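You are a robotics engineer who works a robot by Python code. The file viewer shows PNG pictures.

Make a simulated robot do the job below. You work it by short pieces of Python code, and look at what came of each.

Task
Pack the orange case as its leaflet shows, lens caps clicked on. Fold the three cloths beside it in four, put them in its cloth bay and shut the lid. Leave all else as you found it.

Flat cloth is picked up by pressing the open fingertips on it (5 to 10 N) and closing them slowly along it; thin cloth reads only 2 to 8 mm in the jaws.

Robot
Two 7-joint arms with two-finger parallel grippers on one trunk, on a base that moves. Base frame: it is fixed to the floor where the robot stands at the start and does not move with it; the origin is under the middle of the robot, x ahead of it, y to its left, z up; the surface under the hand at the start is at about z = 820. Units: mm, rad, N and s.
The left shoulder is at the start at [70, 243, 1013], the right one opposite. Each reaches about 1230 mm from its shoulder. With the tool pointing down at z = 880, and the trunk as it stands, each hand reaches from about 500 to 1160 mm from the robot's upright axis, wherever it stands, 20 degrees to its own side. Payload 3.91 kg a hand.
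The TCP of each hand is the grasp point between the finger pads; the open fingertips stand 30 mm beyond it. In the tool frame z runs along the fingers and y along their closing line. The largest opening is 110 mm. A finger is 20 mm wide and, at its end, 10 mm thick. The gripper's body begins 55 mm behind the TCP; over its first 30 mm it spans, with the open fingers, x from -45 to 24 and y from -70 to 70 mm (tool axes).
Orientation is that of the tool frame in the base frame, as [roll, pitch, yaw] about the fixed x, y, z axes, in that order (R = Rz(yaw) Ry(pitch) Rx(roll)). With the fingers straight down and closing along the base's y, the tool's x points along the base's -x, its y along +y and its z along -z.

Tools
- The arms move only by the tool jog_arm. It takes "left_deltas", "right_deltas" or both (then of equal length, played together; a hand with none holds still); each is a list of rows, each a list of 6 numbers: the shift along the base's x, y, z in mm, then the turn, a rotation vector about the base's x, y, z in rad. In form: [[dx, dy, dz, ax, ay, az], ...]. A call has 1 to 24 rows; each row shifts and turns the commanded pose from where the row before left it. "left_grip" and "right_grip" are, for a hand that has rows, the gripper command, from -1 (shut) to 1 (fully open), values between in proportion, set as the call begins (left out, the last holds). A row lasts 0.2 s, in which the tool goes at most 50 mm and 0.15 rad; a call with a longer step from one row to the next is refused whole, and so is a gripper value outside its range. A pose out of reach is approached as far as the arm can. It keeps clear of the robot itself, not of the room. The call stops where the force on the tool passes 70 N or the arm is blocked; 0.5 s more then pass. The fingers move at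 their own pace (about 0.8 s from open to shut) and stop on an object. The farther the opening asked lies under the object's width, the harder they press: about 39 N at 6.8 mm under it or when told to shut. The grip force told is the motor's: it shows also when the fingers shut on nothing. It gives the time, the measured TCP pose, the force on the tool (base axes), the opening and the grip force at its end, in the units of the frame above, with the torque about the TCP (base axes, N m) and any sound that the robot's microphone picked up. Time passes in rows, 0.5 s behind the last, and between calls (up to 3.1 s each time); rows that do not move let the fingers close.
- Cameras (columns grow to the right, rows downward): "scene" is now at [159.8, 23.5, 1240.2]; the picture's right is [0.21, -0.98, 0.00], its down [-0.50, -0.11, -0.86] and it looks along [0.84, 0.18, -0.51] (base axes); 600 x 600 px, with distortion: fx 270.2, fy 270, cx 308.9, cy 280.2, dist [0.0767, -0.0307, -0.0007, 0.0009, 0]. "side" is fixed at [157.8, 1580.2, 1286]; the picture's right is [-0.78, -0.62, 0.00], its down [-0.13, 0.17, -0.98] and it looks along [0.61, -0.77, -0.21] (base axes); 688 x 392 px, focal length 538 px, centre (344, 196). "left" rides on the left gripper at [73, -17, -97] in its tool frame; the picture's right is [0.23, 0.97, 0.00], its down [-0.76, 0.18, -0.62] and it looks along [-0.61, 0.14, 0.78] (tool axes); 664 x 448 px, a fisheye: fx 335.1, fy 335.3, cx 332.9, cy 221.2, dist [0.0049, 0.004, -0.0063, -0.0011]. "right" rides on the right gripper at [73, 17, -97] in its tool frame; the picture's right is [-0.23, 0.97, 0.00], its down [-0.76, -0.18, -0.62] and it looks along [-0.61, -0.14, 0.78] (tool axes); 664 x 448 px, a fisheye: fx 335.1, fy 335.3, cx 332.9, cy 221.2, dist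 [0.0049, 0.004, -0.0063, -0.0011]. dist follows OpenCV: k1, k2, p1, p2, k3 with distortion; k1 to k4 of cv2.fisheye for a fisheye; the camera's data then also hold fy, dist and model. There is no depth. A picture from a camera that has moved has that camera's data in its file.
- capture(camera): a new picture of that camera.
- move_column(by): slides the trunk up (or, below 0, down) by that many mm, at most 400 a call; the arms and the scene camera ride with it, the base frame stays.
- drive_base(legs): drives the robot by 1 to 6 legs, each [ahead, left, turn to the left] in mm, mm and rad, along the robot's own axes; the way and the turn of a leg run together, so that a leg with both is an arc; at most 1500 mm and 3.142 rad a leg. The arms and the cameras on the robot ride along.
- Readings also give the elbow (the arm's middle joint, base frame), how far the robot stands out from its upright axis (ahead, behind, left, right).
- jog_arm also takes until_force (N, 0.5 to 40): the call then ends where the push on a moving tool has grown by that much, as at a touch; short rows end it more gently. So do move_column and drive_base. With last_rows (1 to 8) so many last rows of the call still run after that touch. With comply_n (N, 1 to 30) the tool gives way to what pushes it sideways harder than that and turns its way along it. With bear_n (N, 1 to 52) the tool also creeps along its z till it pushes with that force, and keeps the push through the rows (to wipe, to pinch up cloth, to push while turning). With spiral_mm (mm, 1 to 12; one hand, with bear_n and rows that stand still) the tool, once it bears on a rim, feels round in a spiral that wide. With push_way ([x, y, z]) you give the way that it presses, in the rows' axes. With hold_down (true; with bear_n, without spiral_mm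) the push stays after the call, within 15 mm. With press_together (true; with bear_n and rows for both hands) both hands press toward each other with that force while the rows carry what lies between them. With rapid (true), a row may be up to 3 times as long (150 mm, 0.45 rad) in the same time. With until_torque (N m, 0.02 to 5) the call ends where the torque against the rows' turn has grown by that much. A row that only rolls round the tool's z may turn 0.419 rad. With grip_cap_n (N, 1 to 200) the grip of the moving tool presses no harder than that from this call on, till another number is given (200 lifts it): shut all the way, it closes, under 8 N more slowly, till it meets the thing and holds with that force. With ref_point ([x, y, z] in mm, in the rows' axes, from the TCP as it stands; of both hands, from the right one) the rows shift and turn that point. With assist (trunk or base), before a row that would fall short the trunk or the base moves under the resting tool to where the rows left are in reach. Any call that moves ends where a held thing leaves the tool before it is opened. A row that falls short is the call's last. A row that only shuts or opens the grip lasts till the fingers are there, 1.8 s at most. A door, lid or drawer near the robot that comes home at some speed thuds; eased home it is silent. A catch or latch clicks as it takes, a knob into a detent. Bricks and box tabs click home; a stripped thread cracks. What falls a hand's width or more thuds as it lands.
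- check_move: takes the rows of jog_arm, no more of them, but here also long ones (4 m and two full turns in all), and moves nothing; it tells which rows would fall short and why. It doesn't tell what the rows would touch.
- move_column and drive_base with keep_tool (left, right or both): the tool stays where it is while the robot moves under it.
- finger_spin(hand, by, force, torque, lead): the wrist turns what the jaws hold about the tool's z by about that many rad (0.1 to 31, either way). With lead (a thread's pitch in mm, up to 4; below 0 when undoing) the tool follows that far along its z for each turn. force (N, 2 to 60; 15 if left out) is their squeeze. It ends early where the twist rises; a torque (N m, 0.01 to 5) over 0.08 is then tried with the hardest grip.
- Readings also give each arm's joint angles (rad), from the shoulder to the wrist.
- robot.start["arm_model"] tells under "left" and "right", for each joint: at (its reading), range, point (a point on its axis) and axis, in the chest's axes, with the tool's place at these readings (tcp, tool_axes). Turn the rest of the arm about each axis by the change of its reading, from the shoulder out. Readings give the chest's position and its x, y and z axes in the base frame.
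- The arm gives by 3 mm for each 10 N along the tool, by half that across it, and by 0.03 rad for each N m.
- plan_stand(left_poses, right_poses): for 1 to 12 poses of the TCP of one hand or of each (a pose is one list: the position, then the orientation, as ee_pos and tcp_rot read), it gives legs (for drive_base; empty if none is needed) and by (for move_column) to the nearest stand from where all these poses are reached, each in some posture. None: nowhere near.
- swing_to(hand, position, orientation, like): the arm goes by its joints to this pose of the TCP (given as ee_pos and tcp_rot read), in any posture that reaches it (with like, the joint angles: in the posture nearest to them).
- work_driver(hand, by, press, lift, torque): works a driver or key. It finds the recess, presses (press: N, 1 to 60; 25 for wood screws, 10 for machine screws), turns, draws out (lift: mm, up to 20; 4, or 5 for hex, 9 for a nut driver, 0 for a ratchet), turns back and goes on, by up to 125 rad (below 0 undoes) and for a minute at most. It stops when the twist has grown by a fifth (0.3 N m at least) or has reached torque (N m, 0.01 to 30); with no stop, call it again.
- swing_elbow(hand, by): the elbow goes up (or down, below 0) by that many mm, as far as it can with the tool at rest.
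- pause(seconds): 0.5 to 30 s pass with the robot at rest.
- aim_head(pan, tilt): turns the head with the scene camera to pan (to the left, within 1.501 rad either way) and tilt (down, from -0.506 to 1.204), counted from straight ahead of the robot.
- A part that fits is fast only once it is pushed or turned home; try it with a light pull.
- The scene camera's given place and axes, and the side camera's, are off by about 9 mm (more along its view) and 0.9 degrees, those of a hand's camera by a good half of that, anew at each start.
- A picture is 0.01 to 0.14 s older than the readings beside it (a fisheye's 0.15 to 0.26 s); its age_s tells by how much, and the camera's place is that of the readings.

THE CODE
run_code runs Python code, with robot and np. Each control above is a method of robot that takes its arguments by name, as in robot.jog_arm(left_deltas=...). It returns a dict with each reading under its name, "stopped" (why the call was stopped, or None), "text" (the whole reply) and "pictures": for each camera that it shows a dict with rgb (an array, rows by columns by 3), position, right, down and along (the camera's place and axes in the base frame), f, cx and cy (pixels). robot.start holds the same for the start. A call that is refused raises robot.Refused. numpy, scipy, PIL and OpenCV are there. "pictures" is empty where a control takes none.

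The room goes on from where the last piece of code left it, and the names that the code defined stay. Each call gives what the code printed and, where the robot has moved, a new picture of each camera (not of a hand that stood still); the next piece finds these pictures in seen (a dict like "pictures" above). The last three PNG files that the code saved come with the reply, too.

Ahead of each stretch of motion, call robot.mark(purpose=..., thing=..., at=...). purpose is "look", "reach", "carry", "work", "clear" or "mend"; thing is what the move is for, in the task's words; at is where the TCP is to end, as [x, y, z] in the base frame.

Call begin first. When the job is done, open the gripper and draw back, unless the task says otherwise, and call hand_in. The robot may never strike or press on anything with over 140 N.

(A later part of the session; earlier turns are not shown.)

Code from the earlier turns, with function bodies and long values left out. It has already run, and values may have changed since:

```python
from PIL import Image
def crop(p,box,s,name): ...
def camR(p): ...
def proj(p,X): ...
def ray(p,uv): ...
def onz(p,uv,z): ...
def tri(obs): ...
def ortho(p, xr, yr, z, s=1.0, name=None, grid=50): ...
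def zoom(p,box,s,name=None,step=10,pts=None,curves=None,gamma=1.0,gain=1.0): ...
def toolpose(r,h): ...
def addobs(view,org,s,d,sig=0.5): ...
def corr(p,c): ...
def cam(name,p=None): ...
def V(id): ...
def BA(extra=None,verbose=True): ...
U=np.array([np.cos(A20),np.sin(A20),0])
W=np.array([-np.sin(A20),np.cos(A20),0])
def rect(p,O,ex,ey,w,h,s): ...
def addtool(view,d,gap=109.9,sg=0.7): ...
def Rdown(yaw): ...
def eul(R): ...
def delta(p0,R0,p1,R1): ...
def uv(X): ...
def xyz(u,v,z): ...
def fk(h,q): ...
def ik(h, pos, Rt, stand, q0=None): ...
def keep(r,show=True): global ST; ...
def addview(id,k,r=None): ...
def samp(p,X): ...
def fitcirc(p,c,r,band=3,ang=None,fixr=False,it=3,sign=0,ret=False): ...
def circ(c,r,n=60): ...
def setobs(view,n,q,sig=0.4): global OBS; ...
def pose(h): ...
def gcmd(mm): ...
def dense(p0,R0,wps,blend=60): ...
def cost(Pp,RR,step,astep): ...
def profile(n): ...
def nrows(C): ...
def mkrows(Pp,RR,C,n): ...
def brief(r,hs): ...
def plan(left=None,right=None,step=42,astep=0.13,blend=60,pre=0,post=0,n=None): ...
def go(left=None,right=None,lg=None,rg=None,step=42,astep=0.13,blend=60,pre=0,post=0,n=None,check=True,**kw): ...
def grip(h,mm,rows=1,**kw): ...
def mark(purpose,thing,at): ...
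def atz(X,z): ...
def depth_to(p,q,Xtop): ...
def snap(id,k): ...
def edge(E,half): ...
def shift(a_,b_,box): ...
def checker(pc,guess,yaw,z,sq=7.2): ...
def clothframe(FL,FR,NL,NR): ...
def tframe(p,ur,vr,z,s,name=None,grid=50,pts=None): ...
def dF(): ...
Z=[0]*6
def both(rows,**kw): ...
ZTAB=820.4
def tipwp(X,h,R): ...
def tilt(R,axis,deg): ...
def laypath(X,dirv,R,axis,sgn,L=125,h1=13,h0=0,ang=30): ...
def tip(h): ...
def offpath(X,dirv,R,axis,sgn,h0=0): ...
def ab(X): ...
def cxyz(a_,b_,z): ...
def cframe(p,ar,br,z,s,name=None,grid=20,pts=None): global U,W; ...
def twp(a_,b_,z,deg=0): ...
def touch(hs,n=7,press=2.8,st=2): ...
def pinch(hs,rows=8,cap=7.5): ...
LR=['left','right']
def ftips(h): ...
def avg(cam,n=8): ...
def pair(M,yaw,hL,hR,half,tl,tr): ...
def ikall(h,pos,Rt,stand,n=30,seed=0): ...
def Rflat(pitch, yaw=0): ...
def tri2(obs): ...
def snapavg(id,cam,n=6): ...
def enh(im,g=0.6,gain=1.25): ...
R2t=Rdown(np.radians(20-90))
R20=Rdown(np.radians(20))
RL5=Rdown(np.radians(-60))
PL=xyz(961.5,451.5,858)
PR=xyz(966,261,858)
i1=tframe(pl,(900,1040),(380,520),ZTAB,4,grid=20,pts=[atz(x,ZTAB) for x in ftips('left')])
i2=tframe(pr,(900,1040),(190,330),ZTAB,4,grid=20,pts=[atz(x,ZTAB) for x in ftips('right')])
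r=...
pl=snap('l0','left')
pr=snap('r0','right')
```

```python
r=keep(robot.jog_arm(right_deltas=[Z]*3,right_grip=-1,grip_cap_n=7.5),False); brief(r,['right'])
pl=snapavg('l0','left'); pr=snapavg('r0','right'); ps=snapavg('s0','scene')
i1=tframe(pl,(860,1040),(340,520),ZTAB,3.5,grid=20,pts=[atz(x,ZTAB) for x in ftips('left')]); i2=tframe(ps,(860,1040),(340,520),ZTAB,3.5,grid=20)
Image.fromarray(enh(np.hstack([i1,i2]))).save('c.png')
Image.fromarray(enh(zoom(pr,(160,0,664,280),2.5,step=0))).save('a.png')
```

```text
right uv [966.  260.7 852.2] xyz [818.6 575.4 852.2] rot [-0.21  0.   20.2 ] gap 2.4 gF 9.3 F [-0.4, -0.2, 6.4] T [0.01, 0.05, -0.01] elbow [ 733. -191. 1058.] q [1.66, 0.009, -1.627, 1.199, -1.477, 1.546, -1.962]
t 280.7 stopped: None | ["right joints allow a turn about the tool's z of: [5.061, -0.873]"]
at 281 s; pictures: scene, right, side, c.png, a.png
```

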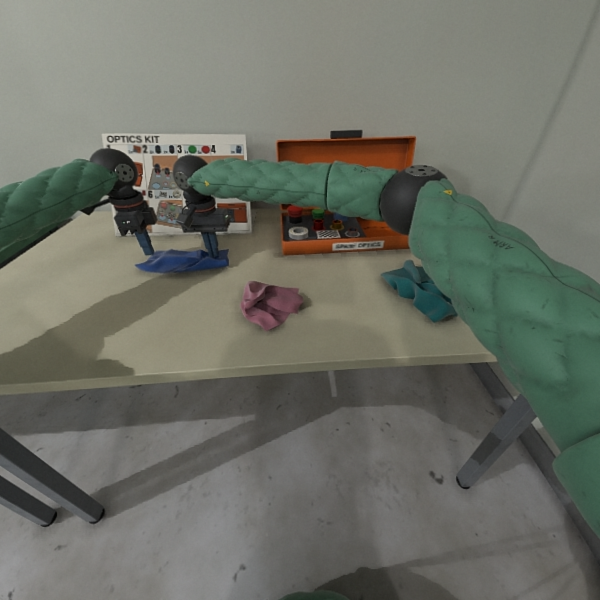

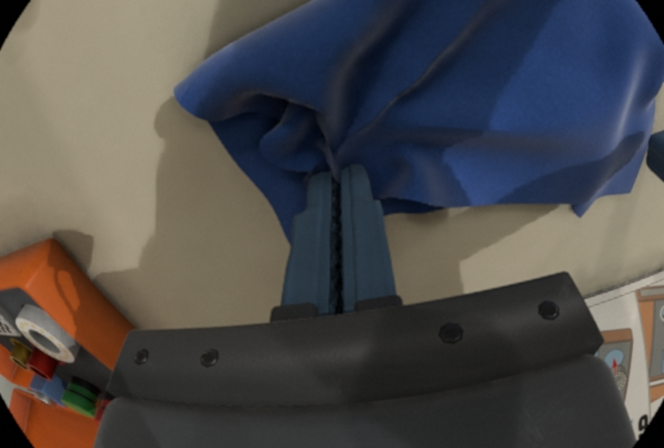

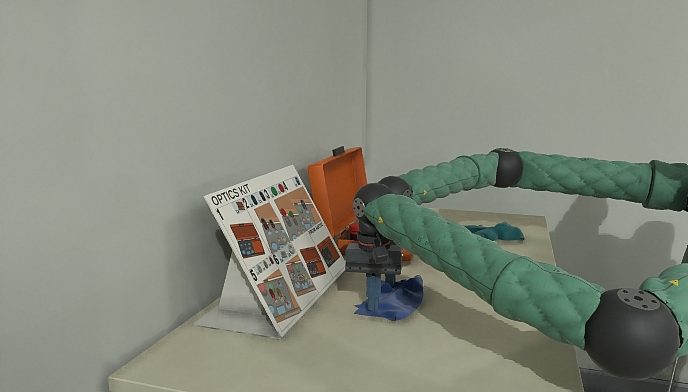

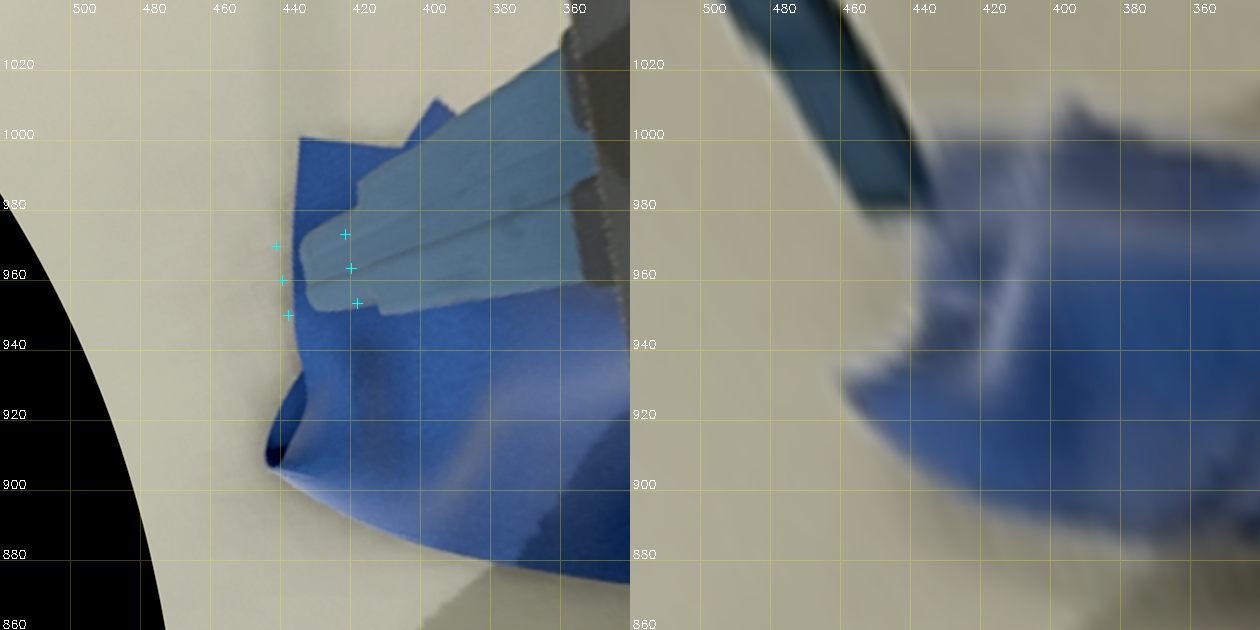

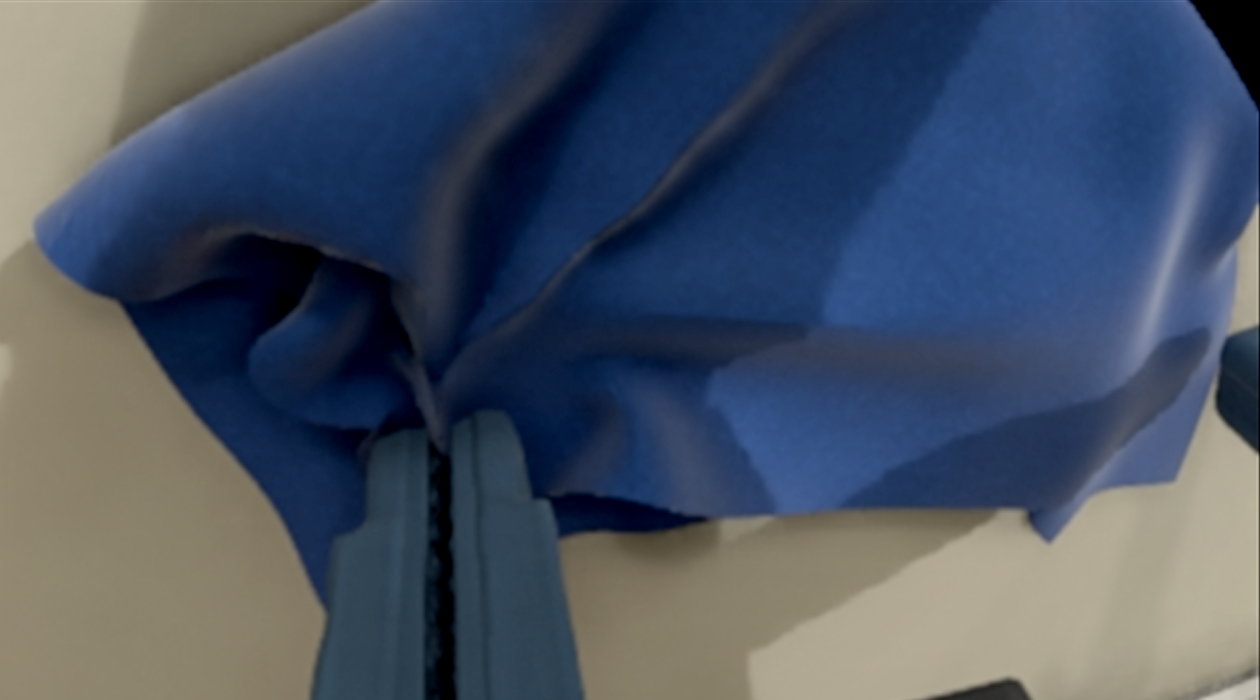

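```python
RL6=Rdown(np.radians(-71))
PL=xyz(965,427,857)
mark('mend','blue cloth',PL)
r=go(left=[(atz(PL,864),RL6),(PL,RL6)],lg=42,pre=1,step=5,astep=0.08,blend=3,grip_cap_n=200)
r=touch(['left'],n=6,press=2.7,st=1.6)
pl=snap('l0','left')
zoom(pl,(140,60,480,270),3,'a.png',step=0,gamma=0.7)
if r['left_ft_force'][2]>4: r=pinch(['left'],rows=6)
pl=snap('l0','left')
zoom(pl,(140,60,480,270),3,'b.png',step=0,gamma=0.7)
```

```text
left uv [964.7 426.9 857.1] xyz [760.5 731.1 857.1] rot [  0.21   0.   -70.79] gap 42.3 gF 0.0 F [-0.3, -0.2, 0.4] T [0.03, -0.05, -0.01] elbow [535. 683. 972.] q [1.421, 0.958, -1.269, 1.607, 1.478, -1.744, -0.953]
t 282.7 stopped: None | ["left joints allow a turn about the tool's z of: [1.92, -4.014]"]
left uv [964.7 426.7 852.1] xyz [760.6 730.9 852.1] rot [  0.09   0.   -70.68] gap 42.3 gF 0.1 F [0.5, 0.7, 5.6] T [-0.06, 0.09, 0.0] elbow [535. 683. 969.] q [1.412, 0.958, -1.269, 1.607, 1.475, -1.738, -0.953]
t 284.9 stopped: None | ["left joints allow a turn about the tool's z of: [1.92, -4.014]", 'a touch in row 6; it went on from row 7']
left uv [964.9 426.4 852.2] xyz [760.9 730.7 852.2] rot [  0.32  -0.11 -70.79] gap 2.4 gF 8.9 F [-0.3, -0.5, 6.6] T [-0.04, -0.01, 0.0] elbow [535. 683. 968.] q [1.41, 0.958, -1.264, 1.607, 1.473, -1.737, -0.955]
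t 288.9 stopped: None | ["left joints allow a turn about the tool's z of: [1.92, -4.014]"]
at 289 s; pictures: scene, left, side, a.png, b.png
```

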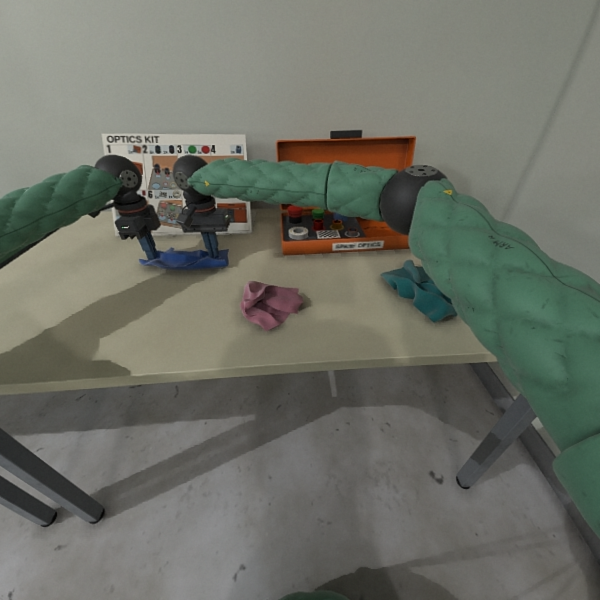

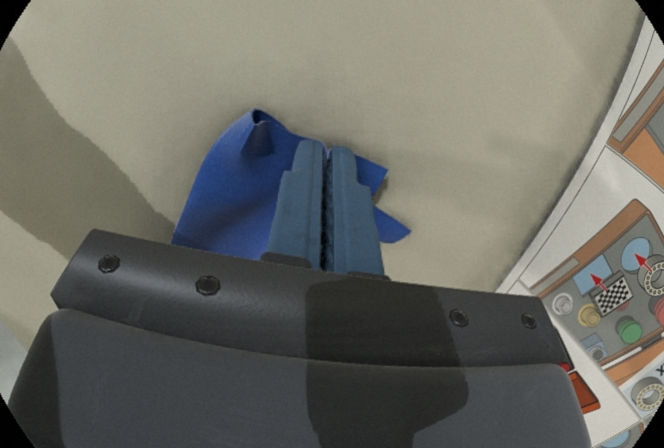

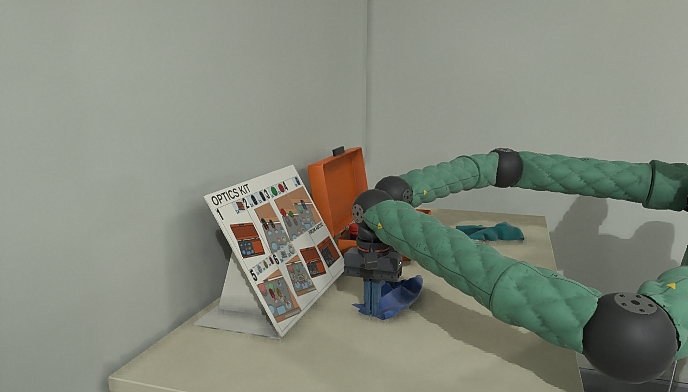

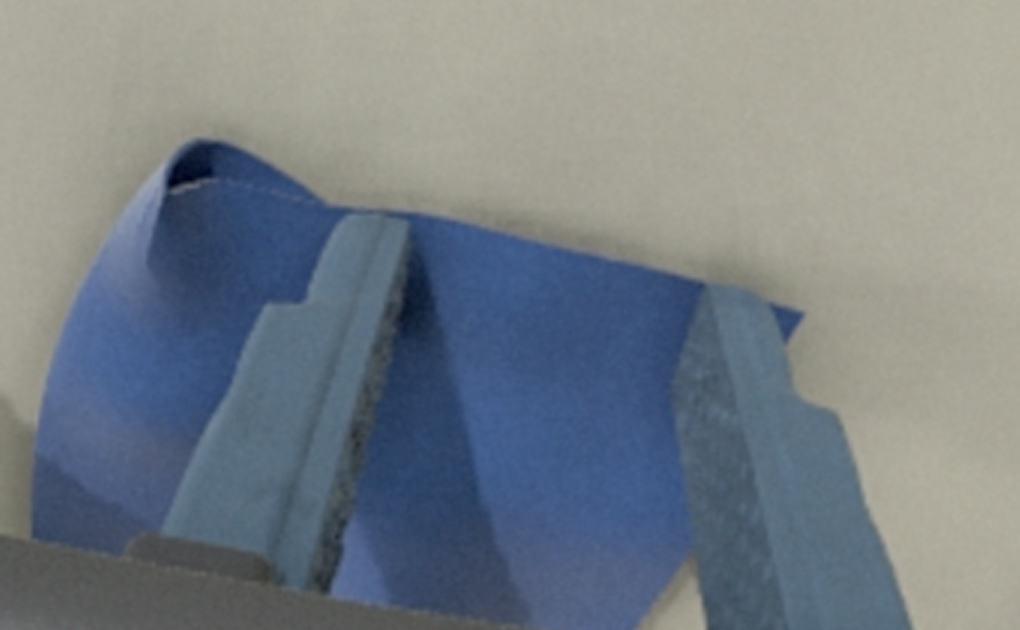

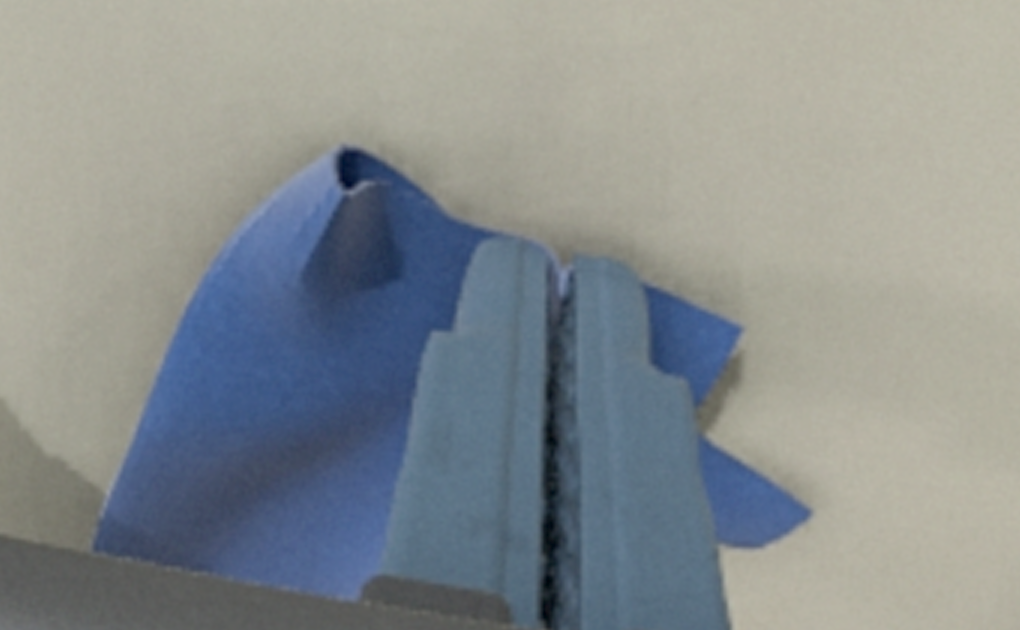

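```python
wl=[tipwp(xyz(950,430,0),90,RL6),tipwp(xyz(880,440,0),215,R2t),tipwp(xyz(740,440,0),262,R2t)]
wr=[tipwp(xyz(950,260,0),90,R20),tipwp(xyz(880,262,0),215,R20),tipwp(xyz(740,262,0),262,R20)]
mark('mend','blue cloth',wr[-1][0])
r=go(left=wl,right=wr,lg=0,rg=0,step=32,blend=60,post=3,grip_cap_n=20)
ps=snap('s0','scene'); pd=snap('d0','side')
zoom(ps,(20,140,260,360),4,'a.png',step=0,gamma=0.7)
zoom(pd,(420,160,580,360),4.5,'b.png',step=0,gamma=0.7)
```

```text
left uv [ 739.4  439.7 1110.5] xyz [ 544.4  666.1 1110.5] rot [  0.02  -0.23 -69.88] gap 2.1 gF 18.6 F [0.4, -2.5, 0.0] T [-0.09, -0.07, 0.0] elbow [ 407.  754. 1096.] q [1.922, 1.208, -1.382, 1.981, 1.906, -1.981, -0.71]
right uv [ 739.5  262.7 1112.7] xyz [ 605.1  499.8 1112.7] rot [ 0.38  0.   19.69] gap 2.1 gF 19.2 F [-0.4, 2.4, 0.1] T [0.12, 0.07, -0.03] elbow [ 698. -234. 1209.] q [1.932, 0.086, -1.401, 1.606, -1.208, 1.735, -1.557]
t 292.5 stopped: None | ["left joints allow a turn about the tool's z of: [2.269, -3.665]", "right joints allow a turn about the tool's z of: [5.236, -1.396]"]
at 293 s; pictures: scene, right, left, side, a.png, b.png
```

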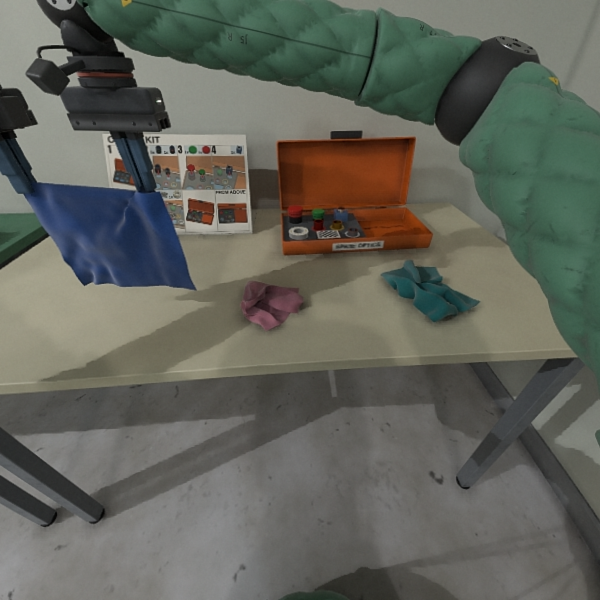

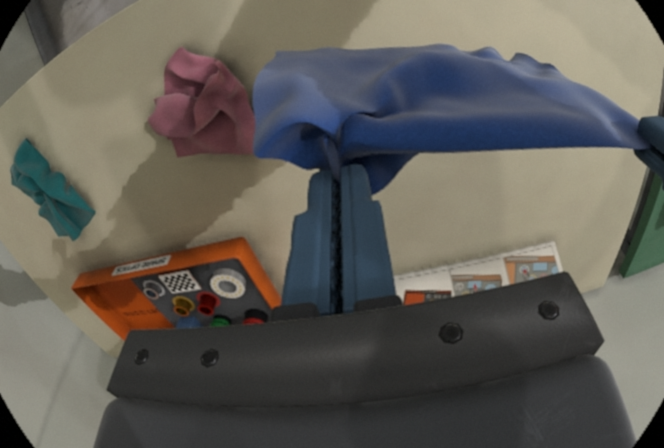

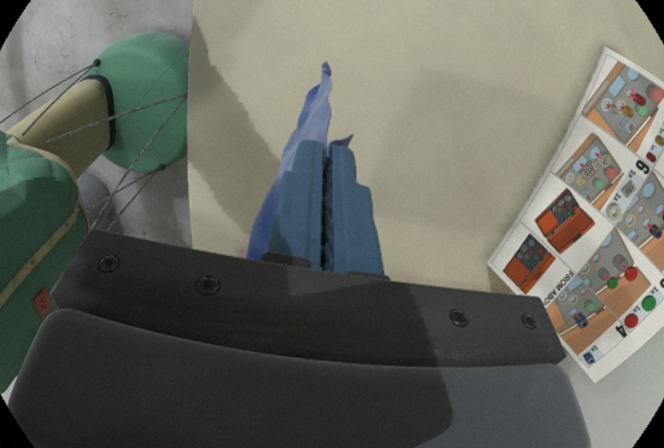

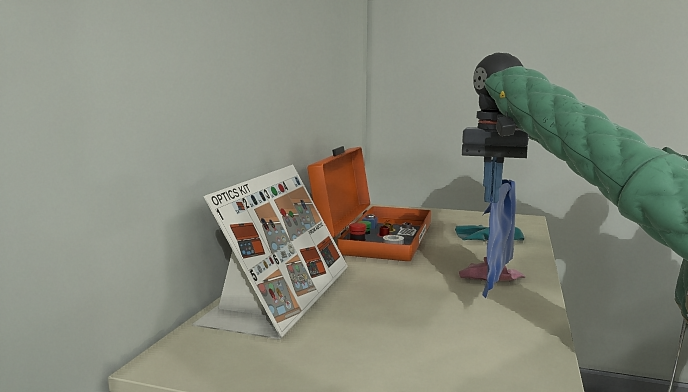

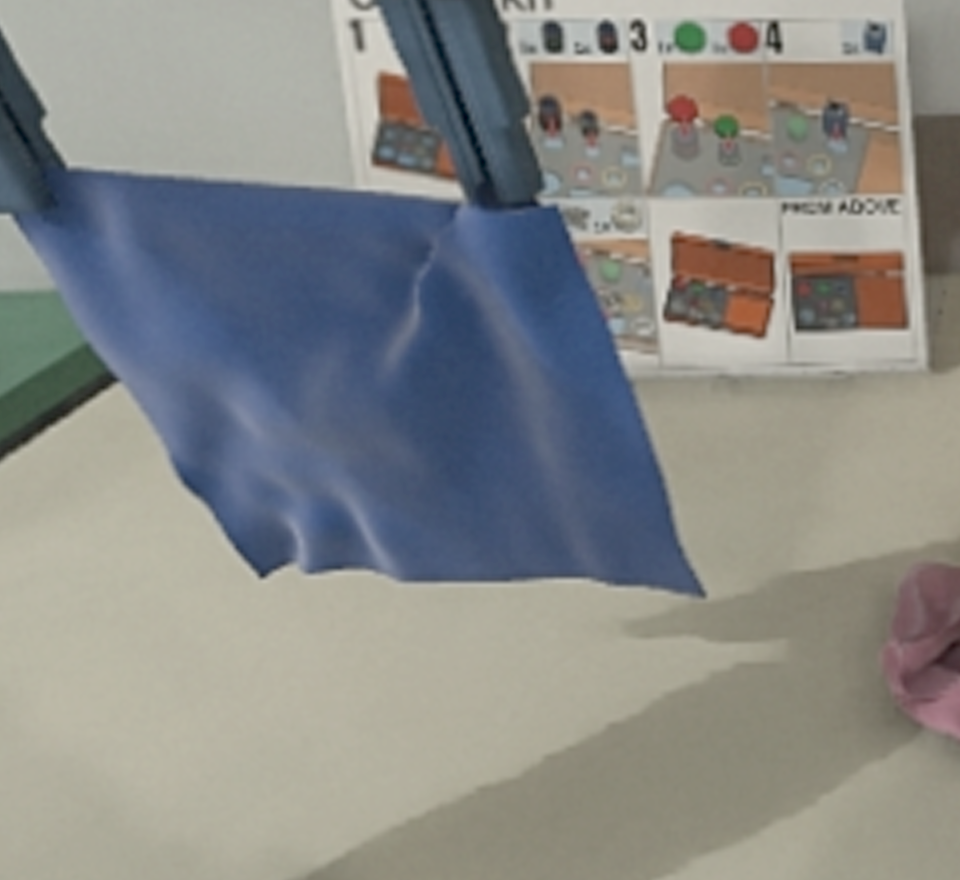

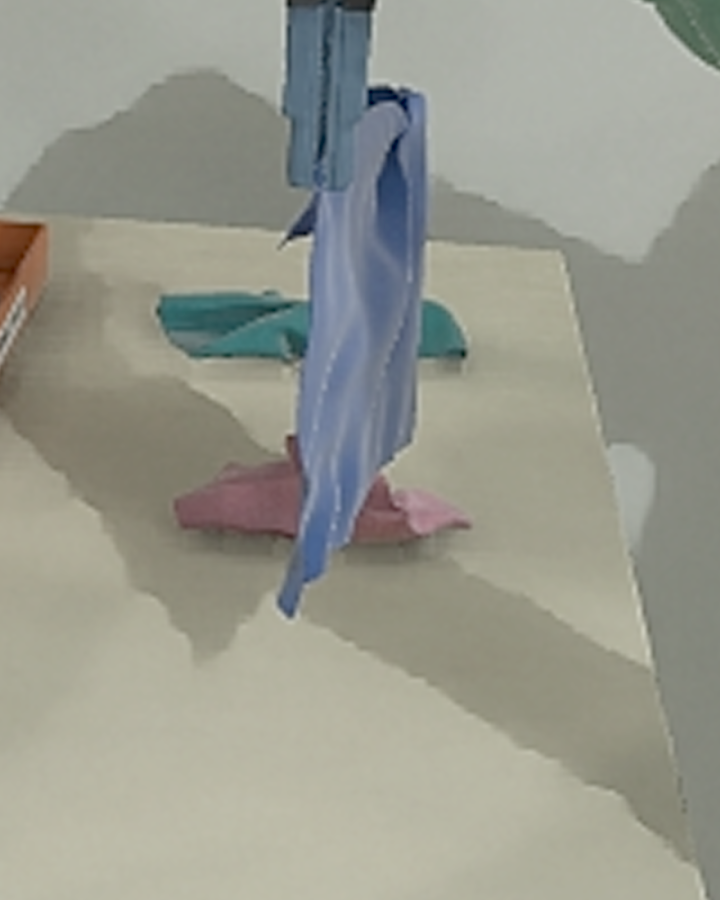

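```python
pth=[(724,232,0),(765,170,8),(865,78,24),(950,22,36),(958,8,36)]
wl=[tipwp(xyz(u,437,0),h,tilt(R2t,W,-t)) for u,h,t in pth]
wr=[tipwp(xyz(u,263,0),h,tilt(R20,W,-t)) for u,h,t in pth]
print(uv(wl[-1][1][:,2]).round(2))
mark('mend','blue cloth',wr[-1][0])
r=go(left=wl,right=wr,step=24,blend=40,post=1)
ps=snap('s0','scene'); pd=snap('d0','side')
Image.fromarray(enh(tframe(ps,(660,1040),(160,520),ZTAB,2.5,grid=20))).save('c.png')
zoom(pd,(340,240,520,360),6,'b.png',step=0,gamma=0.7)
```

```text
[ 0.59 -0.   -0.81]
left uv [940.6 437.4 853.7] xyz [734.3 732.7 853.7] rot [ 36.02   0.11 -69.99] gap 2.1 gF 18.2 F [-1.8, 0.1, 4.5] T [-0.1, -0.14, -0.09] elbow [ 433.  750. 1011.] q [1.56, 1.19, -1.553, 1.946, 1.098, -1.136, -0.709]
right uv [940.  262.5 854.2] xyz [793.5 568.2 854.2] rot [ -0.38 -36.1   20.32] gap 2.1 gF 18.4 F [-0.8, 0.8, 6.3] T [0.03, 0.09, 0.02] elbow [ 726. -223. 1115.] q [1.777, 0.065, -1.805, 1.569, -2.016, 1.328, -1.536]
t 296.9 stopped: None | ["left joints allow a turn about the tool's z of: [2.269, -3.84]", "right joints allow a turn about the tool's z of: [5.061, -1.571]"]
at 297 s; pictures: scene, right, left, side, c.png, b.png
```

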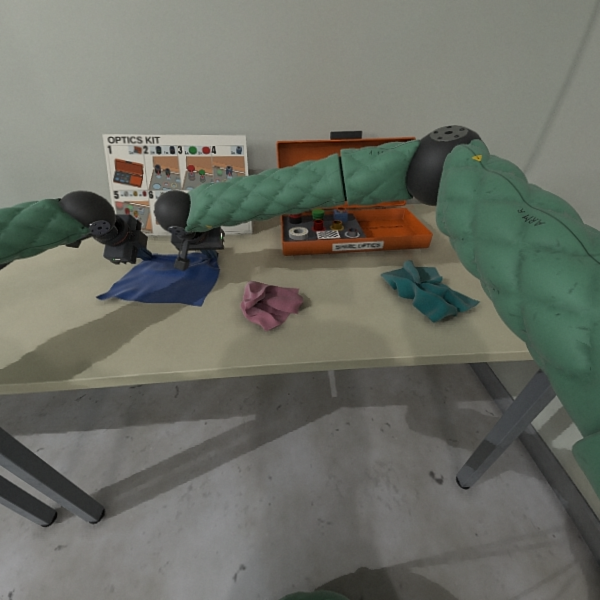

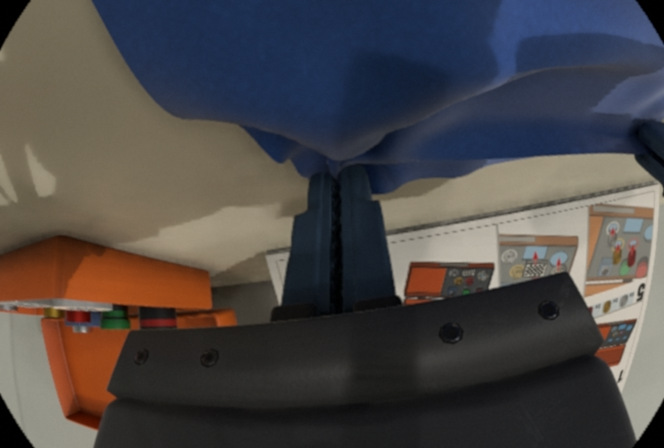

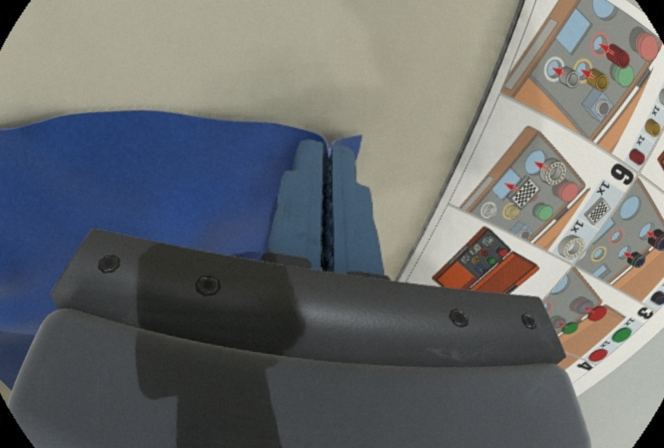

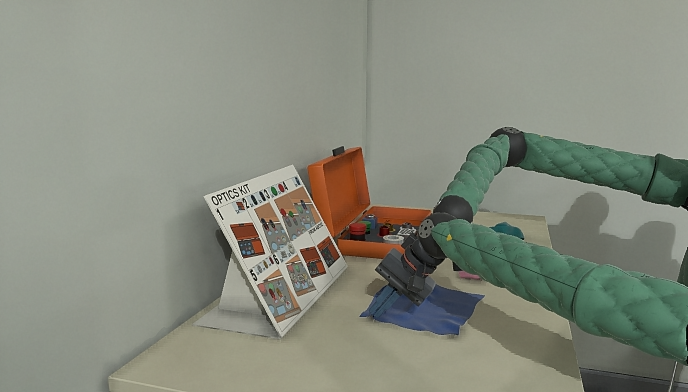

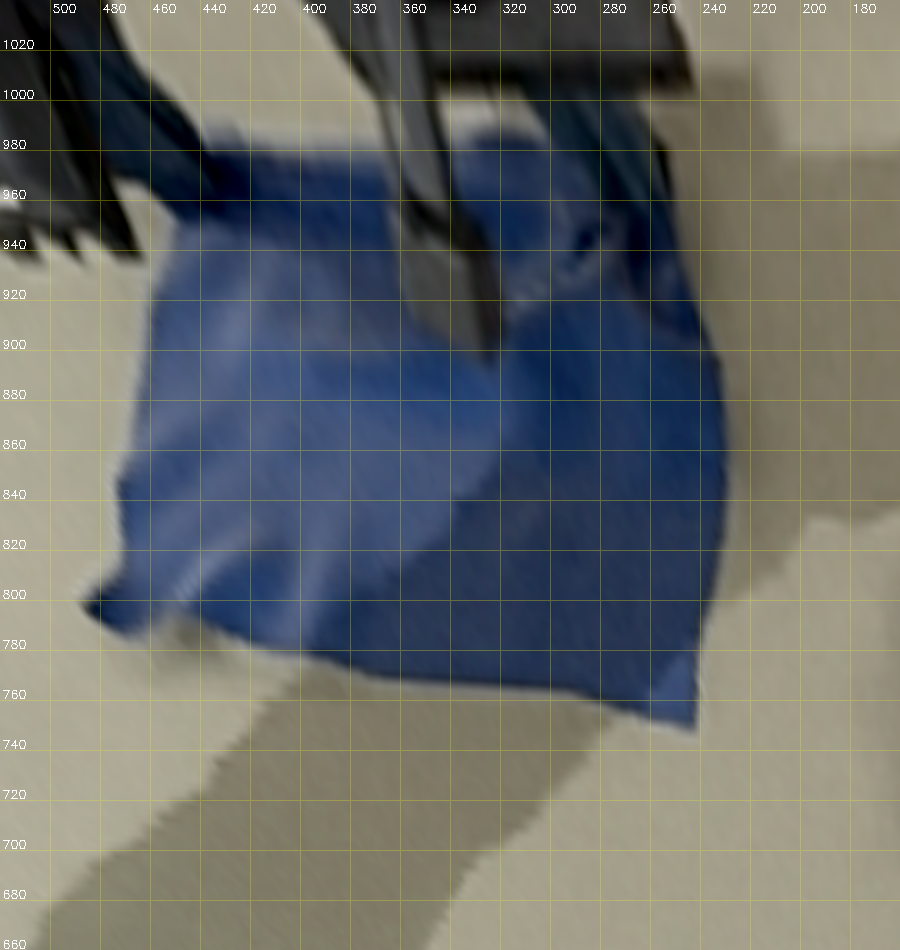

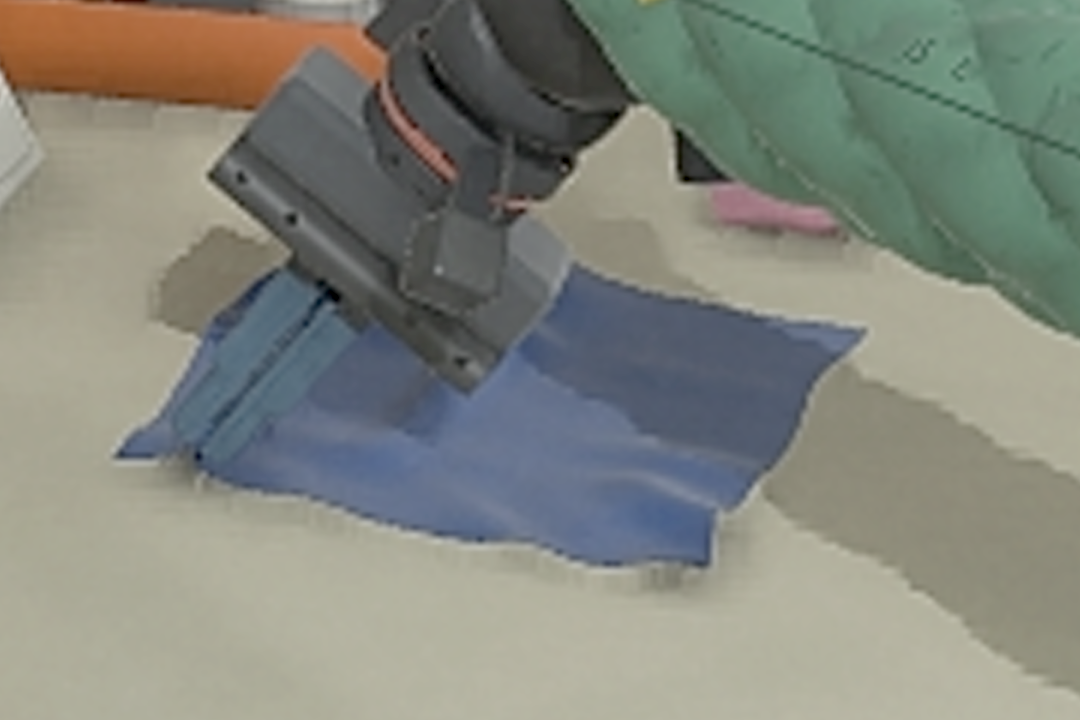

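```python
mark('clear','blue cloth',xyz(865,255,935))
r=keep(robot.jog_arm(right_deltas=[Z,[*(-W*11),0,0,0],[*(-W*12),0,0,0],[*(-W*5),0,0,0]],right_grip=gcmd(42),grip_cap_n=200),False); brief(r,['right'])
pL,RL_=pose('left'); pR,RR_=pose('right')
r=go(left=[(pL+[0,0,14],RL_),(pL+[0,0,45]-10*U,tilt(R2t,W,-28)),(xyz(868,448,935),R2t)],right=[(pR+[0,0,14],RR_),(pR+[0,0,45]-10*U,tilt(R20,W,-28)),(xyz(868,252,935),R2t)],lg=42,step=14,astep=0.148,blend=15,post=2)
pl=snapavg('l0','left'); pr=snapavg('r0','right'); ps=snapavg('s0','scene'); pd=snap('d0','side')
Image.fromarray(enh(np.hstack([tframe(ps,(700,1040),(170,520),ZTAB,2,grid=20),tframe(pr,(700,1040),(170,520),ZTAB,2,grid=20)]))).save('c.png')
zoom(pd,(340,240,520,360),6,'b.png',step=0,gamma=0.7)
```

```text
right uv [939.6 234.3 851.8] xyz [802.8 541.5 851.8] rot [ -0.38 -35.98  20.37] gap 42.3 gF 0.0 F [-0.1, 0.3, 0.4] T [0.01, 0.03, 0.01] elbow [ 725. -250. 1116.] q [1.78, 0.115, -1.813, 1.62, -2.025, 1.321, -1.534]
t 298.9 stopped: None | ["right joints allow a turn about the tool's z of: [5.061, -1.571]"]
left uv [867.8 448.9 934. ] xyz [661.9 718.6 934. ] rot [ -0.09   0.17 -70.28] gap 42.0 gF 0.0 F [-0.1, 0.2, 0.2] T [-0.02, -0.02, 0.01] elbow [ 459.  735. 1051.] q [1.712, 1.131, -1.518, 1.824, 1.662, -1.728, -0.869]
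right uv [868.6 252.6 935.7] xyz [729.8 534.4 935.7] rot [  0.09  -0.11 -70.11] gap 42.3 gF 0.0 F [0.2, 0.2, 0.4] T [-0.06, 0.01, 0.06] elbow [ 728. -235. 1102.] q [1.735, 0.087, -1.546, 1.468, -1.422, 1.621, -0.187]
t 302.8 stopped: None | ["left joints allow a turn about the tool's z of: [2.094, -3.84]", "right joints allow a turn about the tool's z of: [3.665, -2.793]"]
at 303 s; pictures: scene, right, left, side, c.png, b.png
```

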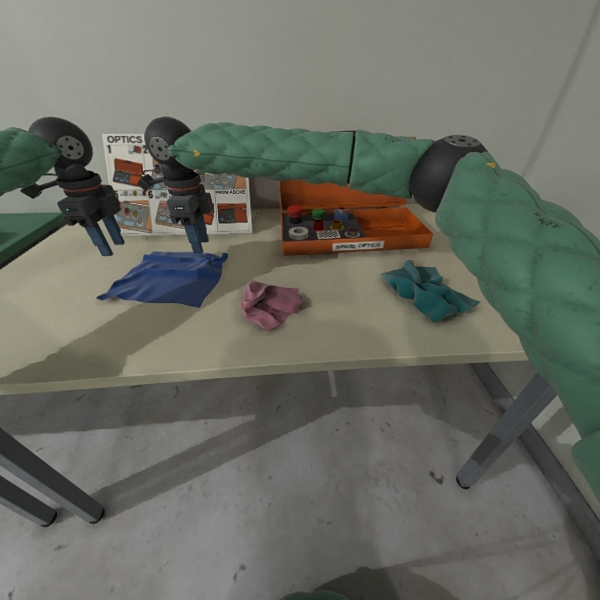

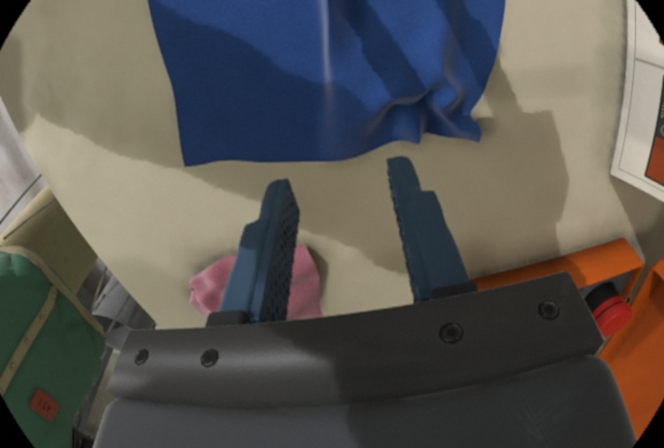

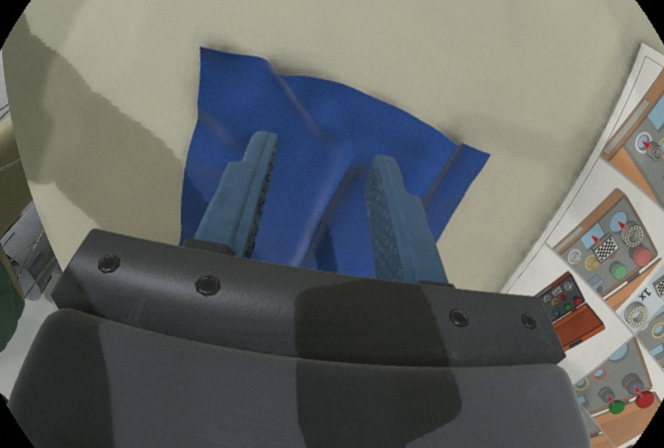

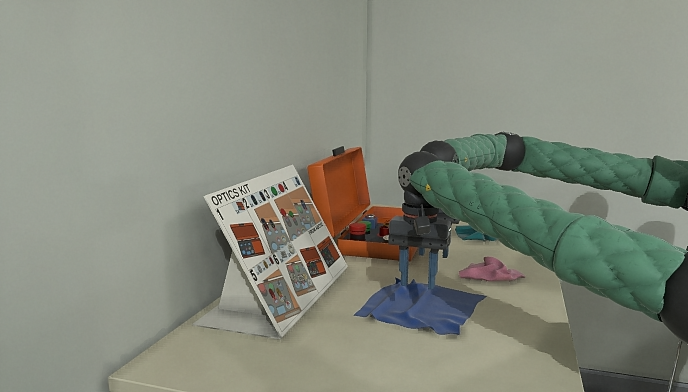

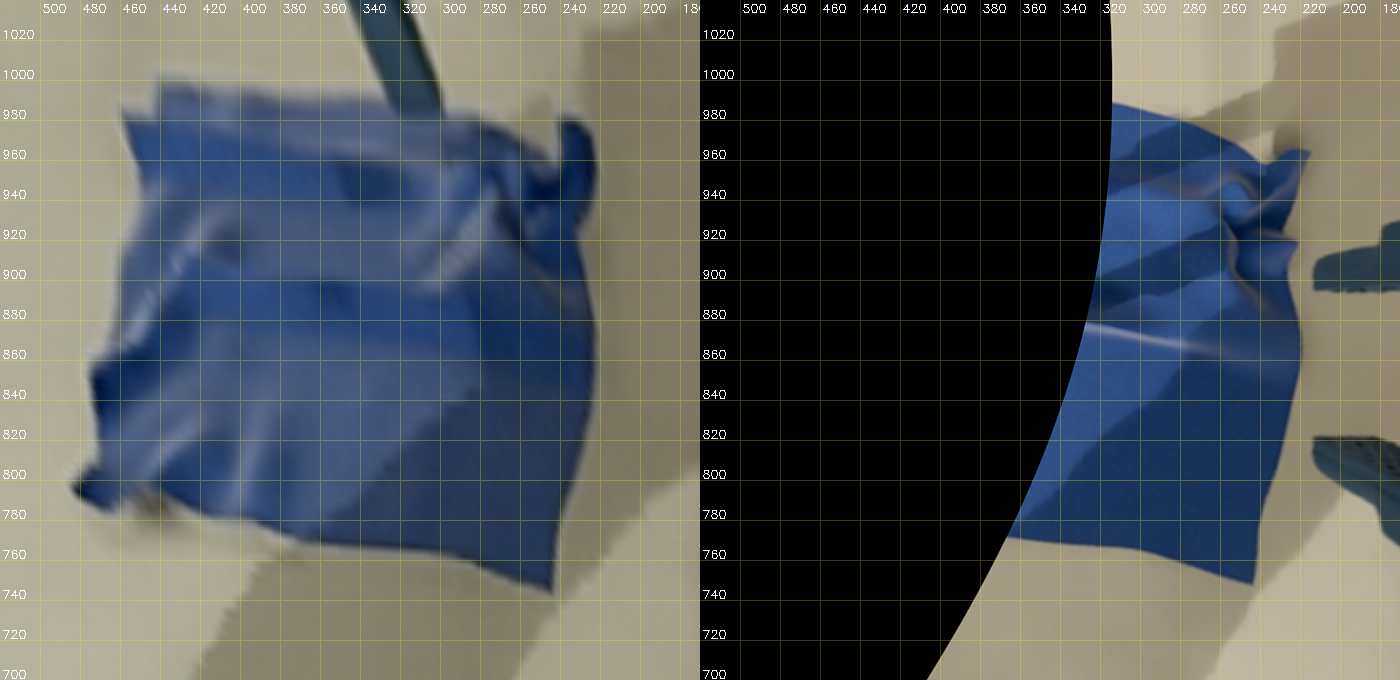

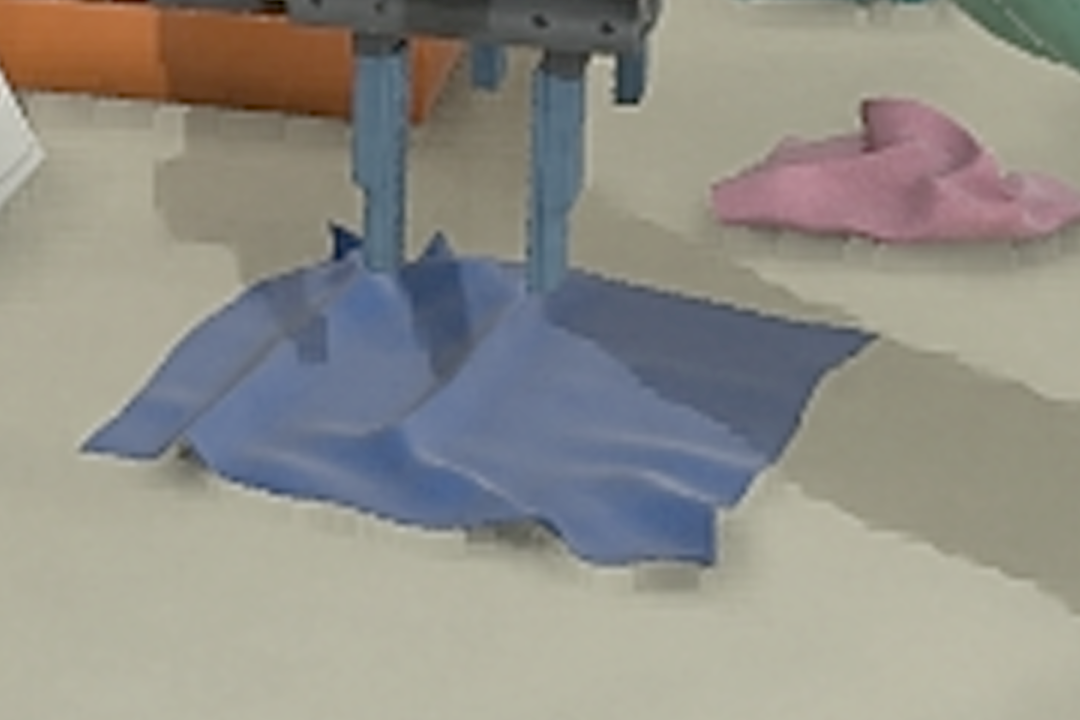

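```python
Image.fromarray(enh(zoom(pr,(300,0,520,170),5,step=10))).save('a.png')
Image.fromarray(enh(tframe(pl,(730,1030),(330,520),ZTAB,3.2,grid=20))).save('b.png')
pd=snapavg('d0','side')
Image.fromarray(enh(np.vstack([zoom(ps,(90,240,240,315),7,step=10),zoom(pd,(345,270,495,345),7,step=10)]))).save('c.png')
```

```text
at 303 s; pictures: a.png, b.png, c.png
```

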